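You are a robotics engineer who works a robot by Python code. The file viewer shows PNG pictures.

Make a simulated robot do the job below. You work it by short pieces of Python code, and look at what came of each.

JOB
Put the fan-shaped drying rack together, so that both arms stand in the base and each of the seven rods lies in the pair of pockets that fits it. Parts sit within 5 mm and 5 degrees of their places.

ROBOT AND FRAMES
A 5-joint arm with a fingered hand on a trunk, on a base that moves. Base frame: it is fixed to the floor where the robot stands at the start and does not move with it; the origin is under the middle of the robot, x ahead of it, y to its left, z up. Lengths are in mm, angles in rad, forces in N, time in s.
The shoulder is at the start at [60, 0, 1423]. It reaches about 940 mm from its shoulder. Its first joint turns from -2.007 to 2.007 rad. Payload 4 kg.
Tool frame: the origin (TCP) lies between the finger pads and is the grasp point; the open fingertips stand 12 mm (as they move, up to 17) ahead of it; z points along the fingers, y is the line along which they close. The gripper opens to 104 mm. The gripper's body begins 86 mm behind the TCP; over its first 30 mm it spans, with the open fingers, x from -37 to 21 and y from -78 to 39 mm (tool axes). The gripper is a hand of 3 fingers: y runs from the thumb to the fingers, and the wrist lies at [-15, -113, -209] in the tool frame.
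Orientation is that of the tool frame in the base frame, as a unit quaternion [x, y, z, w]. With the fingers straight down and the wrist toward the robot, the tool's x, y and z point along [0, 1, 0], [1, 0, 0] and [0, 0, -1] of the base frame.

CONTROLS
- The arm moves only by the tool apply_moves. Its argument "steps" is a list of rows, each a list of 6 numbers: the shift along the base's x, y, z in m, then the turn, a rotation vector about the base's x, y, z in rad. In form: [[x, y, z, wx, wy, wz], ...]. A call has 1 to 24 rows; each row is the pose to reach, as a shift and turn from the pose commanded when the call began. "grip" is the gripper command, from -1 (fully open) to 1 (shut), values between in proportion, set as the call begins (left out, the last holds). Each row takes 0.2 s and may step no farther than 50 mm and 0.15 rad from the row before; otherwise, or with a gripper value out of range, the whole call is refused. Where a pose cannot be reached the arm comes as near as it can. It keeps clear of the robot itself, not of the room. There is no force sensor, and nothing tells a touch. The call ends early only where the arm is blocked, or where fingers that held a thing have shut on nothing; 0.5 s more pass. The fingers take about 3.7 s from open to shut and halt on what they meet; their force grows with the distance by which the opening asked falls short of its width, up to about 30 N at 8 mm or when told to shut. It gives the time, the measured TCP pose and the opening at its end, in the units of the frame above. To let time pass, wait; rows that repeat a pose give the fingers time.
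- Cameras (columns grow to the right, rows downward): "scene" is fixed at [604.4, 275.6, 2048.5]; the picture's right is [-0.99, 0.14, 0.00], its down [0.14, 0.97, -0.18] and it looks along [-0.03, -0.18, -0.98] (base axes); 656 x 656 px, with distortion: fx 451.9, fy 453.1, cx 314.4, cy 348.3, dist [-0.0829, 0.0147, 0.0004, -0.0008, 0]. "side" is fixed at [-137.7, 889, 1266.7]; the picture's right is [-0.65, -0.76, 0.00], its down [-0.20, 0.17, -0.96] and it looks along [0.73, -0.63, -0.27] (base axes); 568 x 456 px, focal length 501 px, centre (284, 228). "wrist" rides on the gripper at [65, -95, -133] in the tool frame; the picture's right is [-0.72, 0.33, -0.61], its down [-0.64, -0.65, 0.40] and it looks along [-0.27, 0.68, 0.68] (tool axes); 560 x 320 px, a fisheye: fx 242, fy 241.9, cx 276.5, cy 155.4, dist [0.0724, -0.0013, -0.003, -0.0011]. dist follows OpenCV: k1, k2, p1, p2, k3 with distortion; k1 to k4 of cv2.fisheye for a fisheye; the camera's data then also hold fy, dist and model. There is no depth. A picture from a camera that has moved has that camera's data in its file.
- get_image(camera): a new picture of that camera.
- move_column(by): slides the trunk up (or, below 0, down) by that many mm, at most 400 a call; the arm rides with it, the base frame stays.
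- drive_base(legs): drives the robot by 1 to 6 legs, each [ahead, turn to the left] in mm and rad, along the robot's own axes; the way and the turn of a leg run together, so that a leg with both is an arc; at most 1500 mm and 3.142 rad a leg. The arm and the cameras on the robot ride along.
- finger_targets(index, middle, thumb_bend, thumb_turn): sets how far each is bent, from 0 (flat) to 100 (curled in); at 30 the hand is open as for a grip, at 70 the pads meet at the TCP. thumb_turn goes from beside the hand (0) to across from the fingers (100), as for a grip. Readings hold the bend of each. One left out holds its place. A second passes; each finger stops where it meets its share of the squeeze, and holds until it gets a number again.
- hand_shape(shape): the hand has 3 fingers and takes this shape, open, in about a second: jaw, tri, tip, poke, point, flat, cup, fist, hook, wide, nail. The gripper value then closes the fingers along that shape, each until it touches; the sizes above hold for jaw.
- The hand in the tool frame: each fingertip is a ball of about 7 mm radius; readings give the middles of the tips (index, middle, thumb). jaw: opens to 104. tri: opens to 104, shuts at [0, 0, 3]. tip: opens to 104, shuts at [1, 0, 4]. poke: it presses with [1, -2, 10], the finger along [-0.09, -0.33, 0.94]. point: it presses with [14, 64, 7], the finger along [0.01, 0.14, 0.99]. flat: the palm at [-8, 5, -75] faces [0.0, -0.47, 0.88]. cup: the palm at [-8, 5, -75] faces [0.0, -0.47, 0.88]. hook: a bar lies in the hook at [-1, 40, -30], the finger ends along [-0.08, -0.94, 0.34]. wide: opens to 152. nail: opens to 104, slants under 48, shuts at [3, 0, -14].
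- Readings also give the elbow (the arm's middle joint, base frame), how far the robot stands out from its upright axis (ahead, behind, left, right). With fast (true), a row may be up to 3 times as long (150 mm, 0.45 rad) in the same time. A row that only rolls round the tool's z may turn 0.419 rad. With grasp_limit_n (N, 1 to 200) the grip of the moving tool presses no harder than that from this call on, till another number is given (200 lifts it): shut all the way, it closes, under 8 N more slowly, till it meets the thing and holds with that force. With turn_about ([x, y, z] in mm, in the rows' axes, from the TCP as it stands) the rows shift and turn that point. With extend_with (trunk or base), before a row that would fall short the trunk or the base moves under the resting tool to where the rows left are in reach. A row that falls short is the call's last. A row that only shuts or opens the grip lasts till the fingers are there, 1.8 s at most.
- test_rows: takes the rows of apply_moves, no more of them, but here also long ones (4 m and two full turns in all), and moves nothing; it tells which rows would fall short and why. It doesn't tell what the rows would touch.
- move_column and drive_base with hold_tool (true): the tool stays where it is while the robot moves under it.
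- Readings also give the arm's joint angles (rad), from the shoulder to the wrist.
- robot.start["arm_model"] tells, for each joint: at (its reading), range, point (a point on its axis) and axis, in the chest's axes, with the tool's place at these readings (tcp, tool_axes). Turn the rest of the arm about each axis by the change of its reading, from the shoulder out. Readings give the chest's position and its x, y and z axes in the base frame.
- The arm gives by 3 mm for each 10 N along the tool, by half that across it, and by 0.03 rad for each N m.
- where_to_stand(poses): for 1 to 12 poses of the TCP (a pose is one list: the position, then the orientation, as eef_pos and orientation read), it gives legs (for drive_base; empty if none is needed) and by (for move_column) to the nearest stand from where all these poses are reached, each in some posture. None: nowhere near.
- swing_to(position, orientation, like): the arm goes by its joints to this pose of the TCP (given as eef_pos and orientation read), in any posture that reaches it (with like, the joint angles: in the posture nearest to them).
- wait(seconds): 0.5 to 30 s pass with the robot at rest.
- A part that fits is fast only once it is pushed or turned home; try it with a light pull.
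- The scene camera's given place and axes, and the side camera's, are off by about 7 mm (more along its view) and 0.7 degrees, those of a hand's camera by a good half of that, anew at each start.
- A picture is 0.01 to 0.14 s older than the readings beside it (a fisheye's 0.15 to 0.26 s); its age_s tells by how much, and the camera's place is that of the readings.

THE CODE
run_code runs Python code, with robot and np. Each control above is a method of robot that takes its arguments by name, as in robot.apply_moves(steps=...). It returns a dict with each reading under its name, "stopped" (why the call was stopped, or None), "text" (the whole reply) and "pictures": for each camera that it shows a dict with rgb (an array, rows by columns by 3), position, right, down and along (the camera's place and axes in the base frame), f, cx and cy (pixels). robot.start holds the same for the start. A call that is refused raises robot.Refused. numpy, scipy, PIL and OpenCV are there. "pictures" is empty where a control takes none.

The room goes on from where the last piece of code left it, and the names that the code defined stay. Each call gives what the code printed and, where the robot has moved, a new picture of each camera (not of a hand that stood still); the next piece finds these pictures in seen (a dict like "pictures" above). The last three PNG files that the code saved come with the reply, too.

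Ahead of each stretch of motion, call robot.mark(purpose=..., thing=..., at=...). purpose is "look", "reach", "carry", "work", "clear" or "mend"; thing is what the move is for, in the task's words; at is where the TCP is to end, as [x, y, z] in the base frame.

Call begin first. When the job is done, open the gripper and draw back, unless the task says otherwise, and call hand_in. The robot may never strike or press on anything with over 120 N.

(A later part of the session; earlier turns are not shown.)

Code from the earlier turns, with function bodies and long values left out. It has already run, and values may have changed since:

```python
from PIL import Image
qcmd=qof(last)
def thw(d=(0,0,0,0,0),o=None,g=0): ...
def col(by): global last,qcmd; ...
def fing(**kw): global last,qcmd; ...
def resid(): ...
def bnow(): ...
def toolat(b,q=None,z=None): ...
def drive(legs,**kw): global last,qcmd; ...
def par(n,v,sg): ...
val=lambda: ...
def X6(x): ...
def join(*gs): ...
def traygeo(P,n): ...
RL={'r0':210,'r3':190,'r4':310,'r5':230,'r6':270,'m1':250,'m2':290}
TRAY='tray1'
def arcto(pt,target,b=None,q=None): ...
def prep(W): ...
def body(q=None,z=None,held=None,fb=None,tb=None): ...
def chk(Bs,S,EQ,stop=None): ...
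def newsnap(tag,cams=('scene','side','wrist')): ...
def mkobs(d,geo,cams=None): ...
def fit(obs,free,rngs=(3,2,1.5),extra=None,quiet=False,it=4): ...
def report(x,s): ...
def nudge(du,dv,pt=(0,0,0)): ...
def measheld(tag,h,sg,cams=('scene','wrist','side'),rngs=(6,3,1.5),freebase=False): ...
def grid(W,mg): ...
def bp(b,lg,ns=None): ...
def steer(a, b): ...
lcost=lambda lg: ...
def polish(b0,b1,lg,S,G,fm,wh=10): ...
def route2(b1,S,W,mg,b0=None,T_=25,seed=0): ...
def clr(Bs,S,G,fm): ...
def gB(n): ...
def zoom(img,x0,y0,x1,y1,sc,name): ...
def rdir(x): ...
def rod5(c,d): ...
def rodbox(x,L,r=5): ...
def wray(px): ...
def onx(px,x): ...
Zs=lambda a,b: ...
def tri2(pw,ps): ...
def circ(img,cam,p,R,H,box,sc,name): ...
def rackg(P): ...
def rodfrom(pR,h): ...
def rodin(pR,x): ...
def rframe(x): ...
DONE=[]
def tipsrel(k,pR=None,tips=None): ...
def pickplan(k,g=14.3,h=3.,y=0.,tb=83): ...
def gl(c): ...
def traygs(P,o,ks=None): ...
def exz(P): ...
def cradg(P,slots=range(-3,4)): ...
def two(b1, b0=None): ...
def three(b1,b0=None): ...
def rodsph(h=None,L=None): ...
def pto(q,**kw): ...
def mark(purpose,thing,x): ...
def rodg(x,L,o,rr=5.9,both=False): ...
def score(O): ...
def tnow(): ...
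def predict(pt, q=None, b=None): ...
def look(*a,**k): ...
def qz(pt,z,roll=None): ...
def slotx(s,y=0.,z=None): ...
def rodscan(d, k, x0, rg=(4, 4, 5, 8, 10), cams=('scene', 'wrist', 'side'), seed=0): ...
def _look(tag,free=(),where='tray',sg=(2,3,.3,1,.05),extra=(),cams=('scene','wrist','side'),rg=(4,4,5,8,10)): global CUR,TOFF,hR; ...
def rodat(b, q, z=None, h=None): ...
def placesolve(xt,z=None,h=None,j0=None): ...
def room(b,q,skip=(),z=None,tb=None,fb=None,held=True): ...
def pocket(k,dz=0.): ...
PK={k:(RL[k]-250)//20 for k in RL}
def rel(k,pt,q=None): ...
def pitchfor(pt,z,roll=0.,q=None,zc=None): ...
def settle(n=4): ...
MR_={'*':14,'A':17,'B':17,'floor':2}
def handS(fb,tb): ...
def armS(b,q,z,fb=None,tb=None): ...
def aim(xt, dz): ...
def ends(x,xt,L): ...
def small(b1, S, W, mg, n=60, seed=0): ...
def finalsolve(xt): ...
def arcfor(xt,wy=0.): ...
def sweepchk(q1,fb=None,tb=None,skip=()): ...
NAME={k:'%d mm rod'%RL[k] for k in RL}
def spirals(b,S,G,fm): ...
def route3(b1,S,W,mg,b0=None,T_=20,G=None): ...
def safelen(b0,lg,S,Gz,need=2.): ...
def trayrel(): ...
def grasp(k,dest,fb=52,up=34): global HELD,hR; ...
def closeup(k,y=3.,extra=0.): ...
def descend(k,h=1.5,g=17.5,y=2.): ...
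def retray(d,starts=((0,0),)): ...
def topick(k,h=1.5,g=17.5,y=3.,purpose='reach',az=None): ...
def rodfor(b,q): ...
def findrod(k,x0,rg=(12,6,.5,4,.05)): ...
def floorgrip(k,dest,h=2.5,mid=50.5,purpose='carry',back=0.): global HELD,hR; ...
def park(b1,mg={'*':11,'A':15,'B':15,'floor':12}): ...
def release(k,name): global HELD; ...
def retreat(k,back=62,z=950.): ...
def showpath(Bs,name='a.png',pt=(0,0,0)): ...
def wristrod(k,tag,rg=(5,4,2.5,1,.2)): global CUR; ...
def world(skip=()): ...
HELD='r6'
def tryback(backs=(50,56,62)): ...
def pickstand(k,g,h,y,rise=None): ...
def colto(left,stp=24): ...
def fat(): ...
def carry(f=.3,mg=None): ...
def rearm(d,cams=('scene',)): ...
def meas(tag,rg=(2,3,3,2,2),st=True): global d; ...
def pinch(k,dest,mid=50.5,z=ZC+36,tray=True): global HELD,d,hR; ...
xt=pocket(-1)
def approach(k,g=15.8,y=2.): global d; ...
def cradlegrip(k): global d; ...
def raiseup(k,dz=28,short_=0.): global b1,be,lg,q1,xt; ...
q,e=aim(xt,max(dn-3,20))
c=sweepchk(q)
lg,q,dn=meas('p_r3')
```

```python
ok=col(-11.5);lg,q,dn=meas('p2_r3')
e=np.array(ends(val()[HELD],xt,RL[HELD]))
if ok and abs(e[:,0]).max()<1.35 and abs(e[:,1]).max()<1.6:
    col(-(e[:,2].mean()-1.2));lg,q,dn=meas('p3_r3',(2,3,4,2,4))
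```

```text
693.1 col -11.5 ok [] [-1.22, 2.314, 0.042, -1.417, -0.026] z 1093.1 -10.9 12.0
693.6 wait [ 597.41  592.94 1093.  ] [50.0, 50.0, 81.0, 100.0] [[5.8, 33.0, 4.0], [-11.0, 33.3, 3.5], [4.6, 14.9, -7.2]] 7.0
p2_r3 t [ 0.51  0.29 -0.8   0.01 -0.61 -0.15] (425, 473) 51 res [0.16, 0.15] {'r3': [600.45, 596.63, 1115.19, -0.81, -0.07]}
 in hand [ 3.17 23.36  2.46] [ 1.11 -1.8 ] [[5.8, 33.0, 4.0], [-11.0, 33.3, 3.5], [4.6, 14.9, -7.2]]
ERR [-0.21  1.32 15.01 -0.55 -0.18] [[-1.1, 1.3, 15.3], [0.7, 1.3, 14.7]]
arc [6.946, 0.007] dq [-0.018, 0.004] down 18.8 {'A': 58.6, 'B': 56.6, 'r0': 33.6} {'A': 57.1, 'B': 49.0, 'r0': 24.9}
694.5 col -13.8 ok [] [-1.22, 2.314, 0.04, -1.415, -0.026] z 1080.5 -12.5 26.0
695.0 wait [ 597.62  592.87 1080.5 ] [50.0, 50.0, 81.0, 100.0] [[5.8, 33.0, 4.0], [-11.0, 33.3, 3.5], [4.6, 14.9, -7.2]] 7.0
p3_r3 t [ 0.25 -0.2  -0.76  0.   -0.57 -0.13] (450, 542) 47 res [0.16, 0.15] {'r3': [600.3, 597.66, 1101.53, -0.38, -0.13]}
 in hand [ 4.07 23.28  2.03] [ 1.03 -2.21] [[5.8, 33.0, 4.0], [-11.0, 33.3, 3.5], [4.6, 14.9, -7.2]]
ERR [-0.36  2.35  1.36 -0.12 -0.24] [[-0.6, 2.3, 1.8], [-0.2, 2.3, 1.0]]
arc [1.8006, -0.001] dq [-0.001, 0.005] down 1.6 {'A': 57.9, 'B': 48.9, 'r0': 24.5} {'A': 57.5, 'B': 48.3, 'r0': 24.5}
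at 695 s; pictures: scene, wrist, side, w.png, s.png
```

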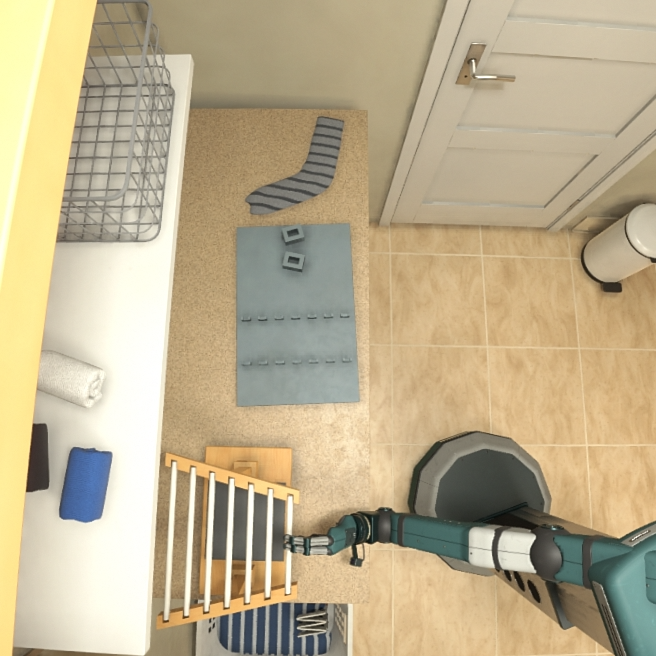

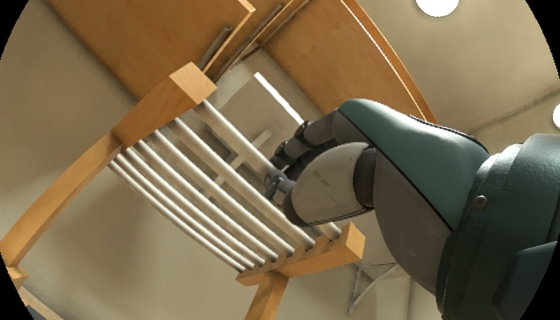

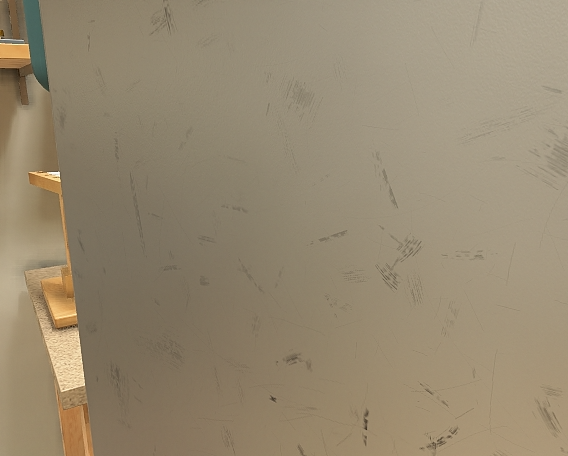

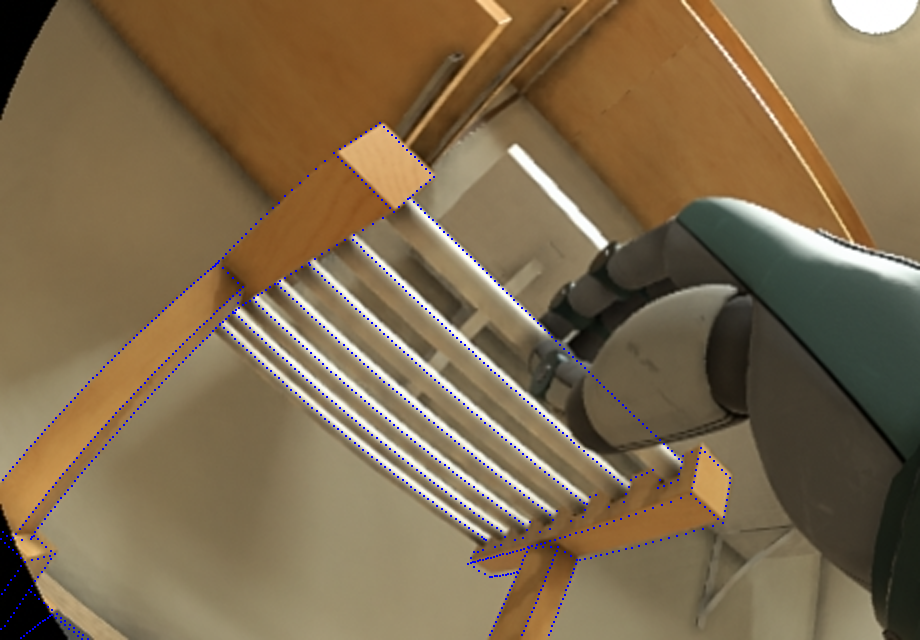

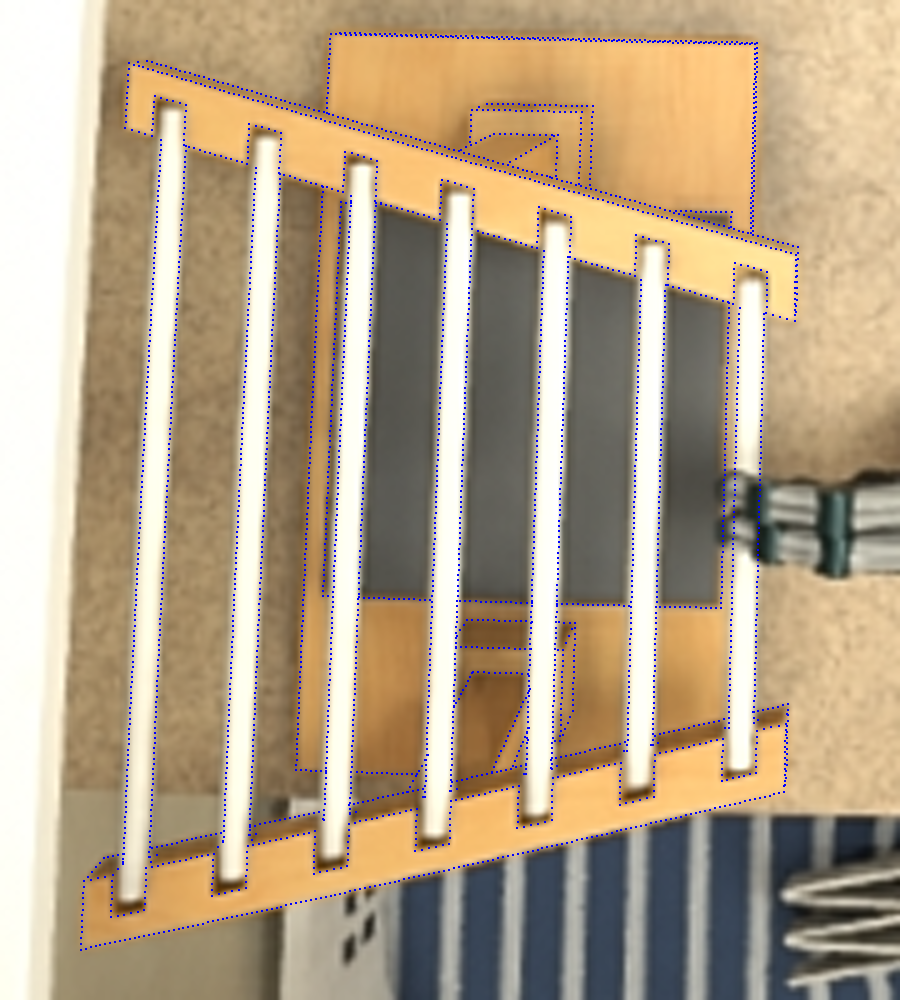

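```python
d=release('r3',NAME['r3']);rearm(d)
p,R=toolat(bnow());S=body();EQ=prep(world())
for back in (45,60,75):
    l1=arcto([0,0,0],p[:2]+[-back,-25]);b=bp(bnow(),l1)[-1];print(back,l1,b,chk(bp(bnow(),l1),S,EQ))
    for l2 in ([[0,-.25]],[[200,-.15]]):
        Bs=bp(b,l2);print('   ',l2,chk(Bs,S,EQ),toolat(Bs[-1])[0])
print(resid(),thw([0,0,0,0,0],-.8-resid()))
```

```text
696.2 fing {'index': 41, 'middle': 41, 'thumb_bend': 70} None [41.0, 40.0, 73.0, 100.0] [[5.7, 44.7, 5.0], [-10.7, 44.8, 3.8], [-1.1, -9.0, 3.4]] 38.4
696.7 wait [ 597.64  592.77 1080.3 ] [41.0, 40.0, 73.0, 100.0] [[5.7, 44.7, 5.0], [-10.7, 44.8, 3.8], [-1.0, -8.5, 2.9]] 38.1
697.2 wait [ 597.64  592.77 1080.3 ] [41.0, 40.0, 73.0, 100.0] [[5.7, 44.7, 5.0], [-10.7, 44.8, 3.8], [-1.0, -8.5, 2.9]] 38.1
Rr3 t [ 0.07 -0.17 -0.51 -0.01 -0.46 -0.1 ] (439, 519) 0 res [0.17, 0.14] {'r3': [600.11, 597.66, 1099.24, -0.45, -0.11]}
ends [[-0.9, 2.3, -0.6], [-0.2, 2.3, -1.3]] [[  3.31   1.96  23.76]
 [  1.5  -14.38  24.19]
 [  0.51  -5.68 -29.28]]
AL [-0.21  0.11  0.01  0.02 -0.06  0.03]
BR [ 0.2   0.06  0.01  0.01  0.06 -0.02]
45 [[-101.17728474983461, -0.1703042223290498]] [-157.74  753.87  -81.22] {'A': 56.9, 'B': 36.5, 'r0': 30.6, 'r3': 10.1}
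    [[0, -0.25]] {'B': 30.3, 'r3': 33.4} [ 485.36  398.29 1078.59]
    [[200, -0.15]] {'B': 20.5, 'r3': 33.2} [ 533.26  265.07 1078.59]
60 [[-136.3630853126531, -0.21957329684693014]] [-162.74  788.67  -84.04] {'A': 56.9, 'B': 39.8, 'r0': 30.6, 'r3': 10.1}
    [[0, -0.25]] {'B': 43.4, 'r3': 43.8} [ 462.07  401.85 1078.59]
    [[200, -0.15]] {'B': 35.3, 'r3': 43.8} [ 503.35  266.43 1078.59]
75 [[-171.17092773562368, -0.2693748543743452]] [-165.91  823.3   -86.9 ] {'A': 56.9, 'B': 41.6, 'r0': 30.6, 'r3': 10.1}
    [[0, -0.25]] {'B': 56.2, 'r3': 58.2} [ 438.87  405.85 1078.59]
    [[200, -0.15]] {'B': 50.2, 'r3': 58.2} [ 473.35  268.55 1078.59]
0.796875 (-10, 3)
at 697 s; pictures: scene, wrist, side, w.png, s.png
```

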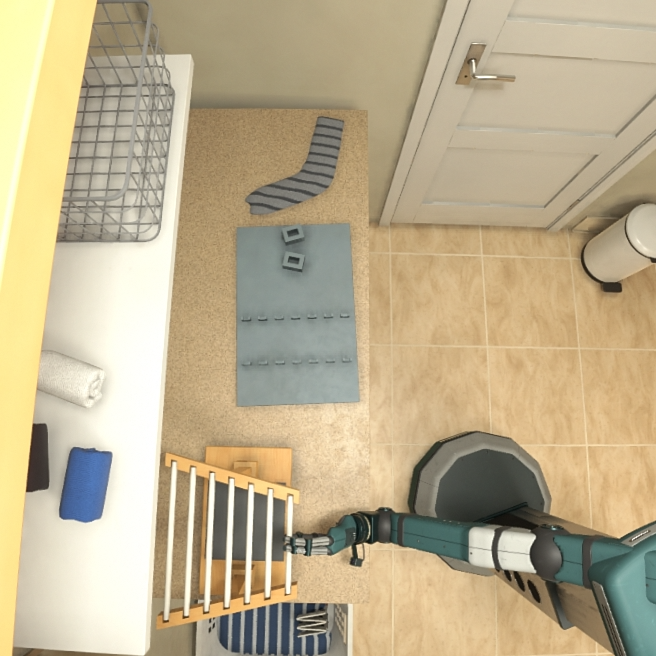

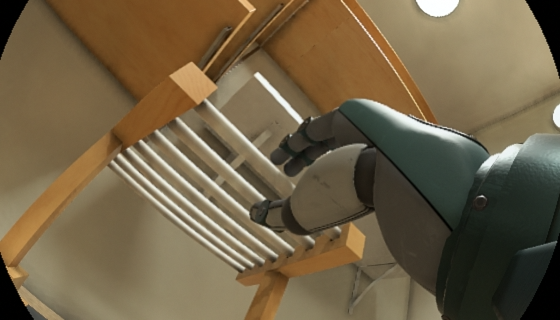

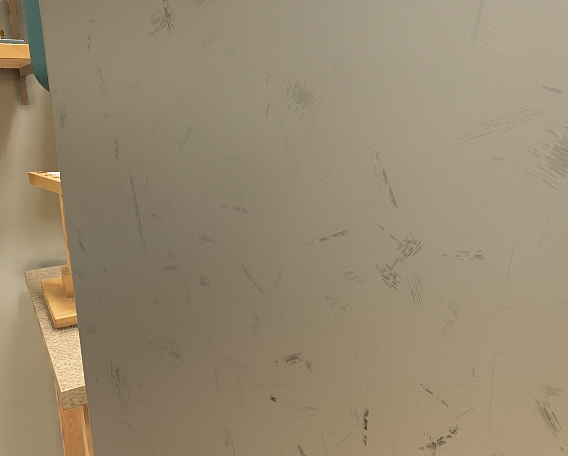

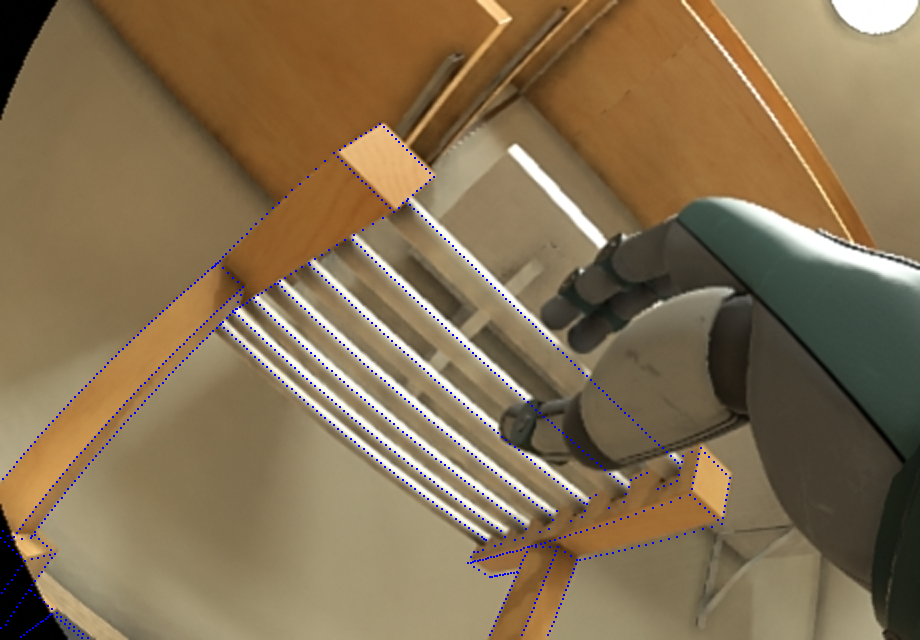

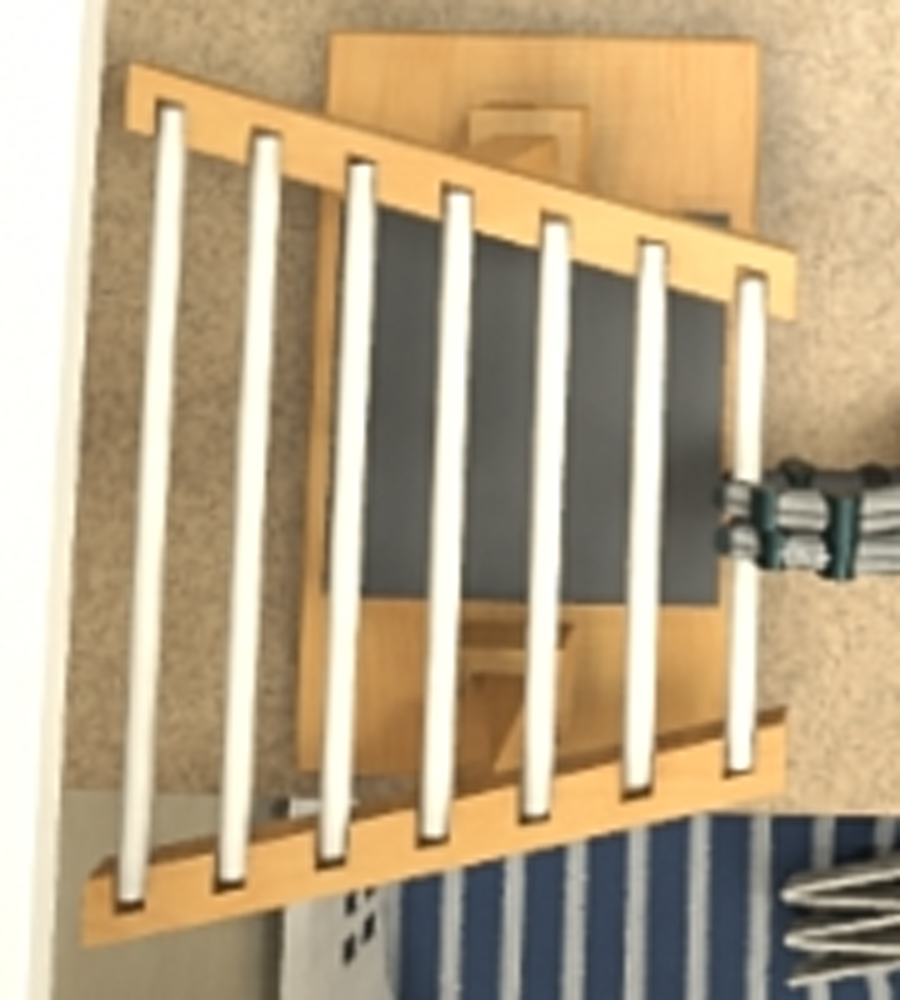

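```python
lg=arcto([0,0,0],p[:2]+[-46,-25])+[[270,-.3]];Bs=bp(bnow(),lg);c=chk(Bs,S,EQ);print(c,Bs[-1],room(Bs[-1],qcmd,tb=30,fb=30));assert min(c.values())>8 and c.get('B',99)>20
mark('clear','drying rack',toolat(Bs[-1])[0])
r=drive(lg);assert not r['stopped']
fing(index=30,middle=30,thumb_bend=30);settle()
d=newsnap('final');zoom(d['scene']['rgb'],140,440,320,640,5,'s.png');zoom(d['side']['rgb'],10,140,270,340,4,'b.png')
```

```text
{'A': 56.9, 'B': 23.1, 'r0': 30.6, 'r3': 10.1} [-158.14  487.21  -98.6 ] {}
700.0 drive [[-103.534, -0.174], [270.0, -0.3]] [] base [-158.36  487.24  -98.54] err [-0.23  0.04  0.06] tcp [ 464.72   98.21 1080.3 ] [-1.22, 2.321, 0.028, -1.41, -0.026]
701.4 fing {'index': 30, 'middle': 30, 'thumb_bend': 30} None [31.0, 30.0, 33.0, 100.0] [[6.0, 56.8, 3.1], [-10.7, 59.5, 4.0], [-10.4, -57.9, 0.9]] 100.5
701.9 wait [ 464.96   96.12 1079.7 ] [31.0, 30.0, 33.0, 100.0] [[6.0, 56.8, 3.1], [-10.7, 59.5, 4.0], [-10.4, -57.9, 0.9]] 101.3
at 702 s; pictures: scene, wrist, side, s.png, b.png
```

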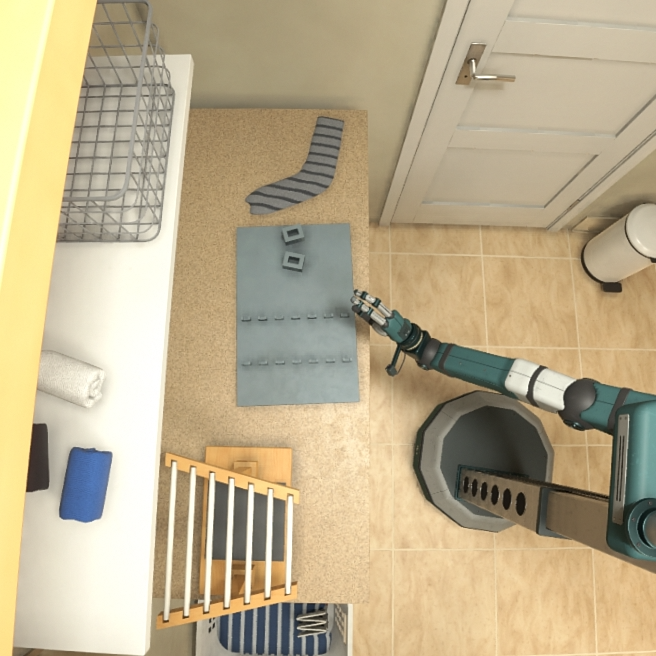

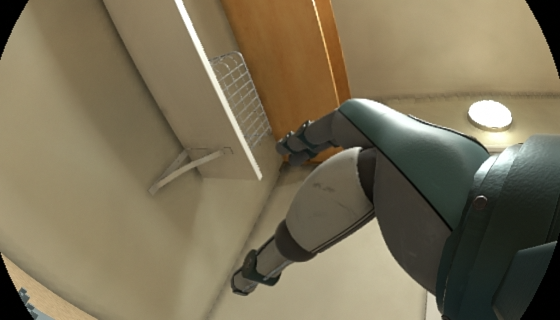

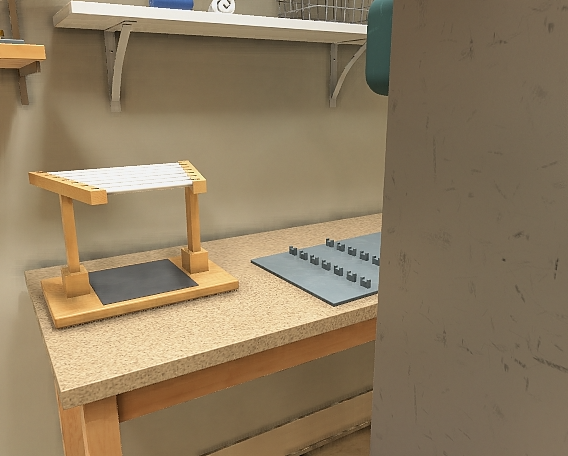

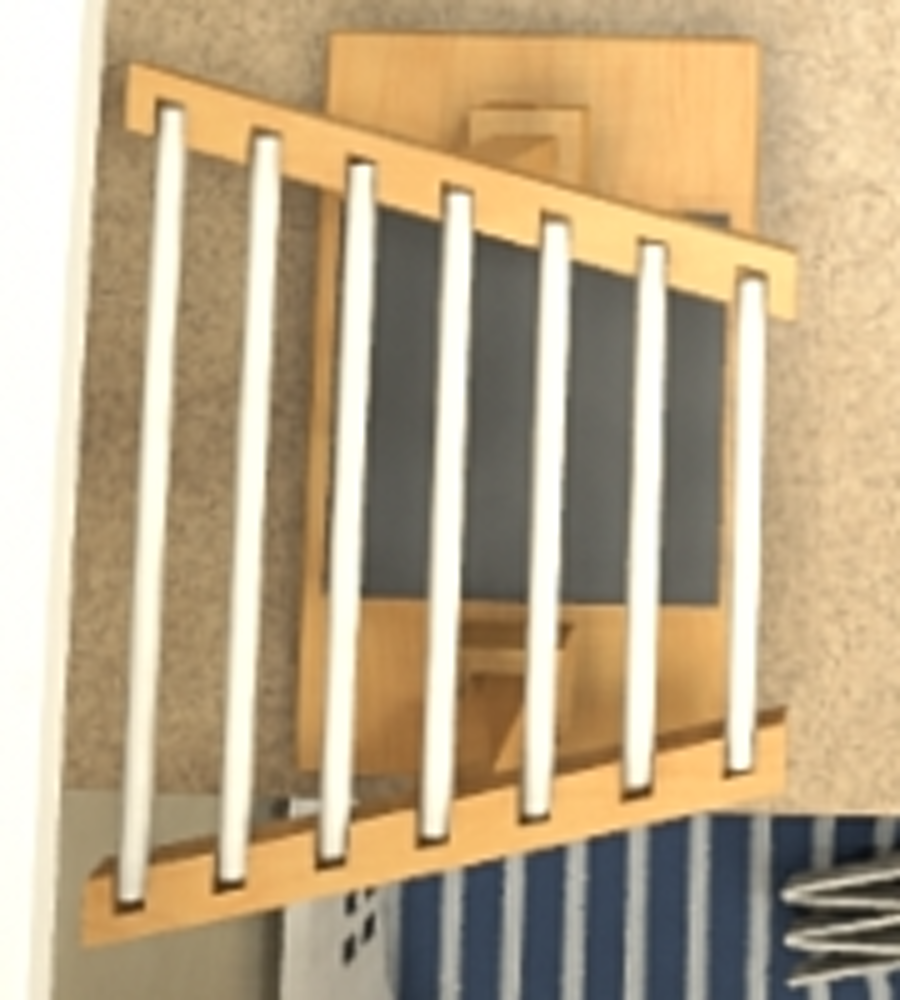

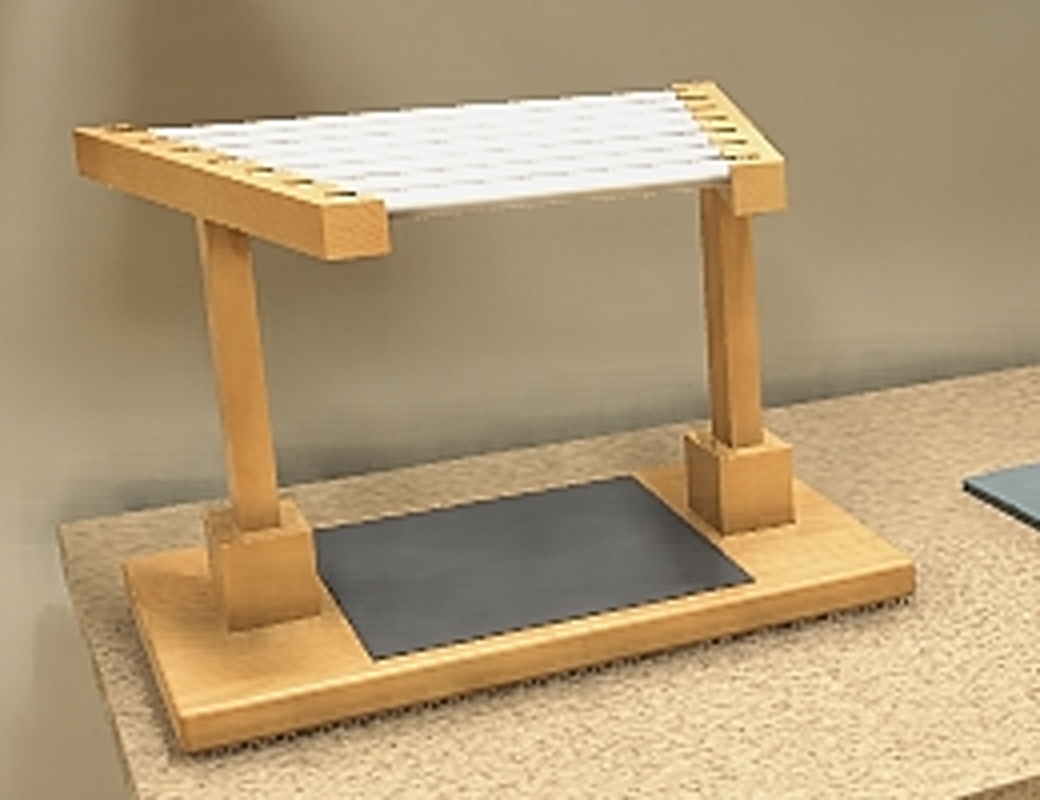

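```python
rearm(d)
for k in DONE:
    x0=pocket(PK[k],-.5);par(k,x0,[2,4,.1,1,.05]);fit(mkobs(d,lambda P,o:rodg(P[k],RL[k],o),('scene',)),[k],(2.5,1.5,1.2),quiet=True)
    print(RL[k],PK[k],(val()[k]-x0)[[0,1,3]].round(1))
P=val();print(P['AL'],P['BR'])
O=mkobs(d,lambda P,o:join(traygeo(P,TRAY),cradg(P)),('scene',));par(TRAY,P[TRAY],[5,5,.01,.001,.001,1]);fit(O,[TRAY],(2,1.2),quiet=True);P=val()
c=np.array([0,-80,0.]);(pa,Ra),(pb,Rb)=X6(P[TRAY]),X6(P['tray0']);print('tray',np.linalg.norm(pa+Ra@c-pb-Rb@c),P[TRAY][5]-P['tray0'][5])
Image.fromarray(np.concatenate([robot.start['pictures']['scene']['rgb'],d['scene']['rgb']],1)).save('a.png')
```

```text
AL [-0.19  0.12  0.01  0.02 -0.05  0.03]
BR [ 0.19  0.07  0.01  0.01  0.05 -0.02]
310 3 [ 0.2 -1.5 -0. ]
290 2 [ 0.2 -0.5 -0.1]
270 1 [ 0.2 -1.1  0. ]
250 0 [-0.   0.1  0. ]
230 -1 [-0.2 -0.1 -0. ]
210 -2 [ 0.  -1.6  0. ]
190 -3 [-0.8  0.8 -0.1]
[ 721.32  719.61 1084.02   -0.27   -0.11   -0.28] [ 720.19  469.55 1083.72   -0.01   -0.03   -0.34]
tray 27.939955002095594 3.149941514260352
at 702 s; pictures: a.png
```

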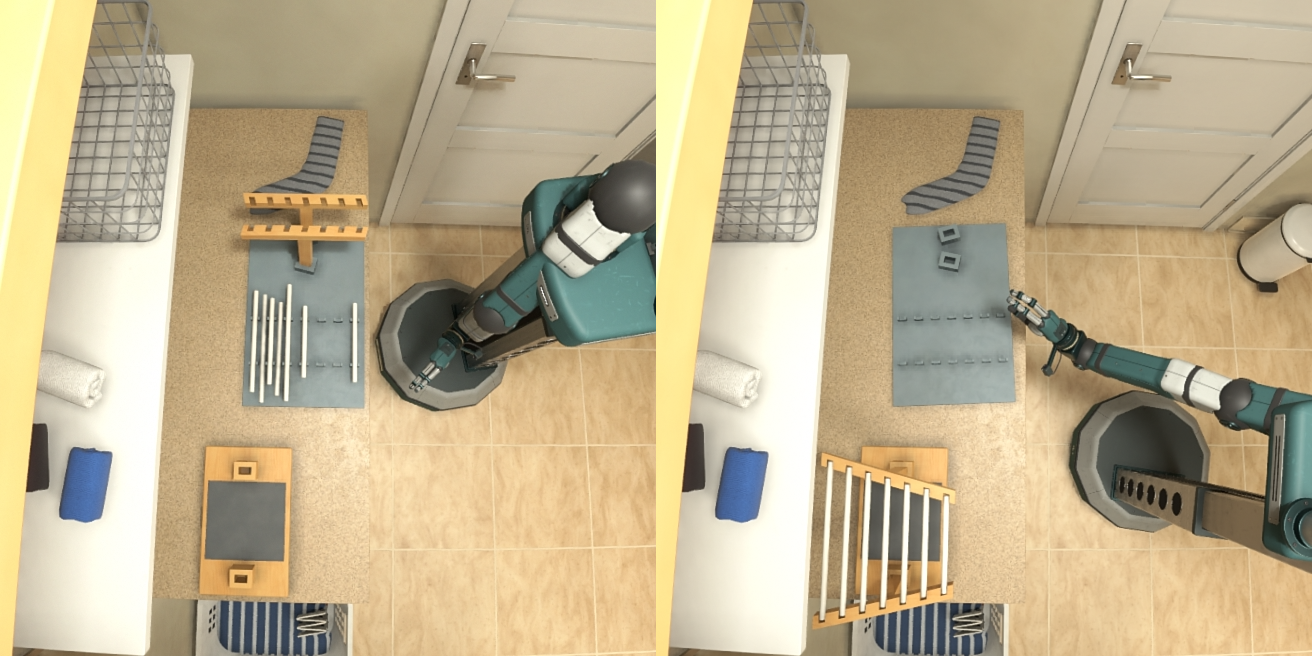

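Request:
hand_in()

```text
Handed in.
```

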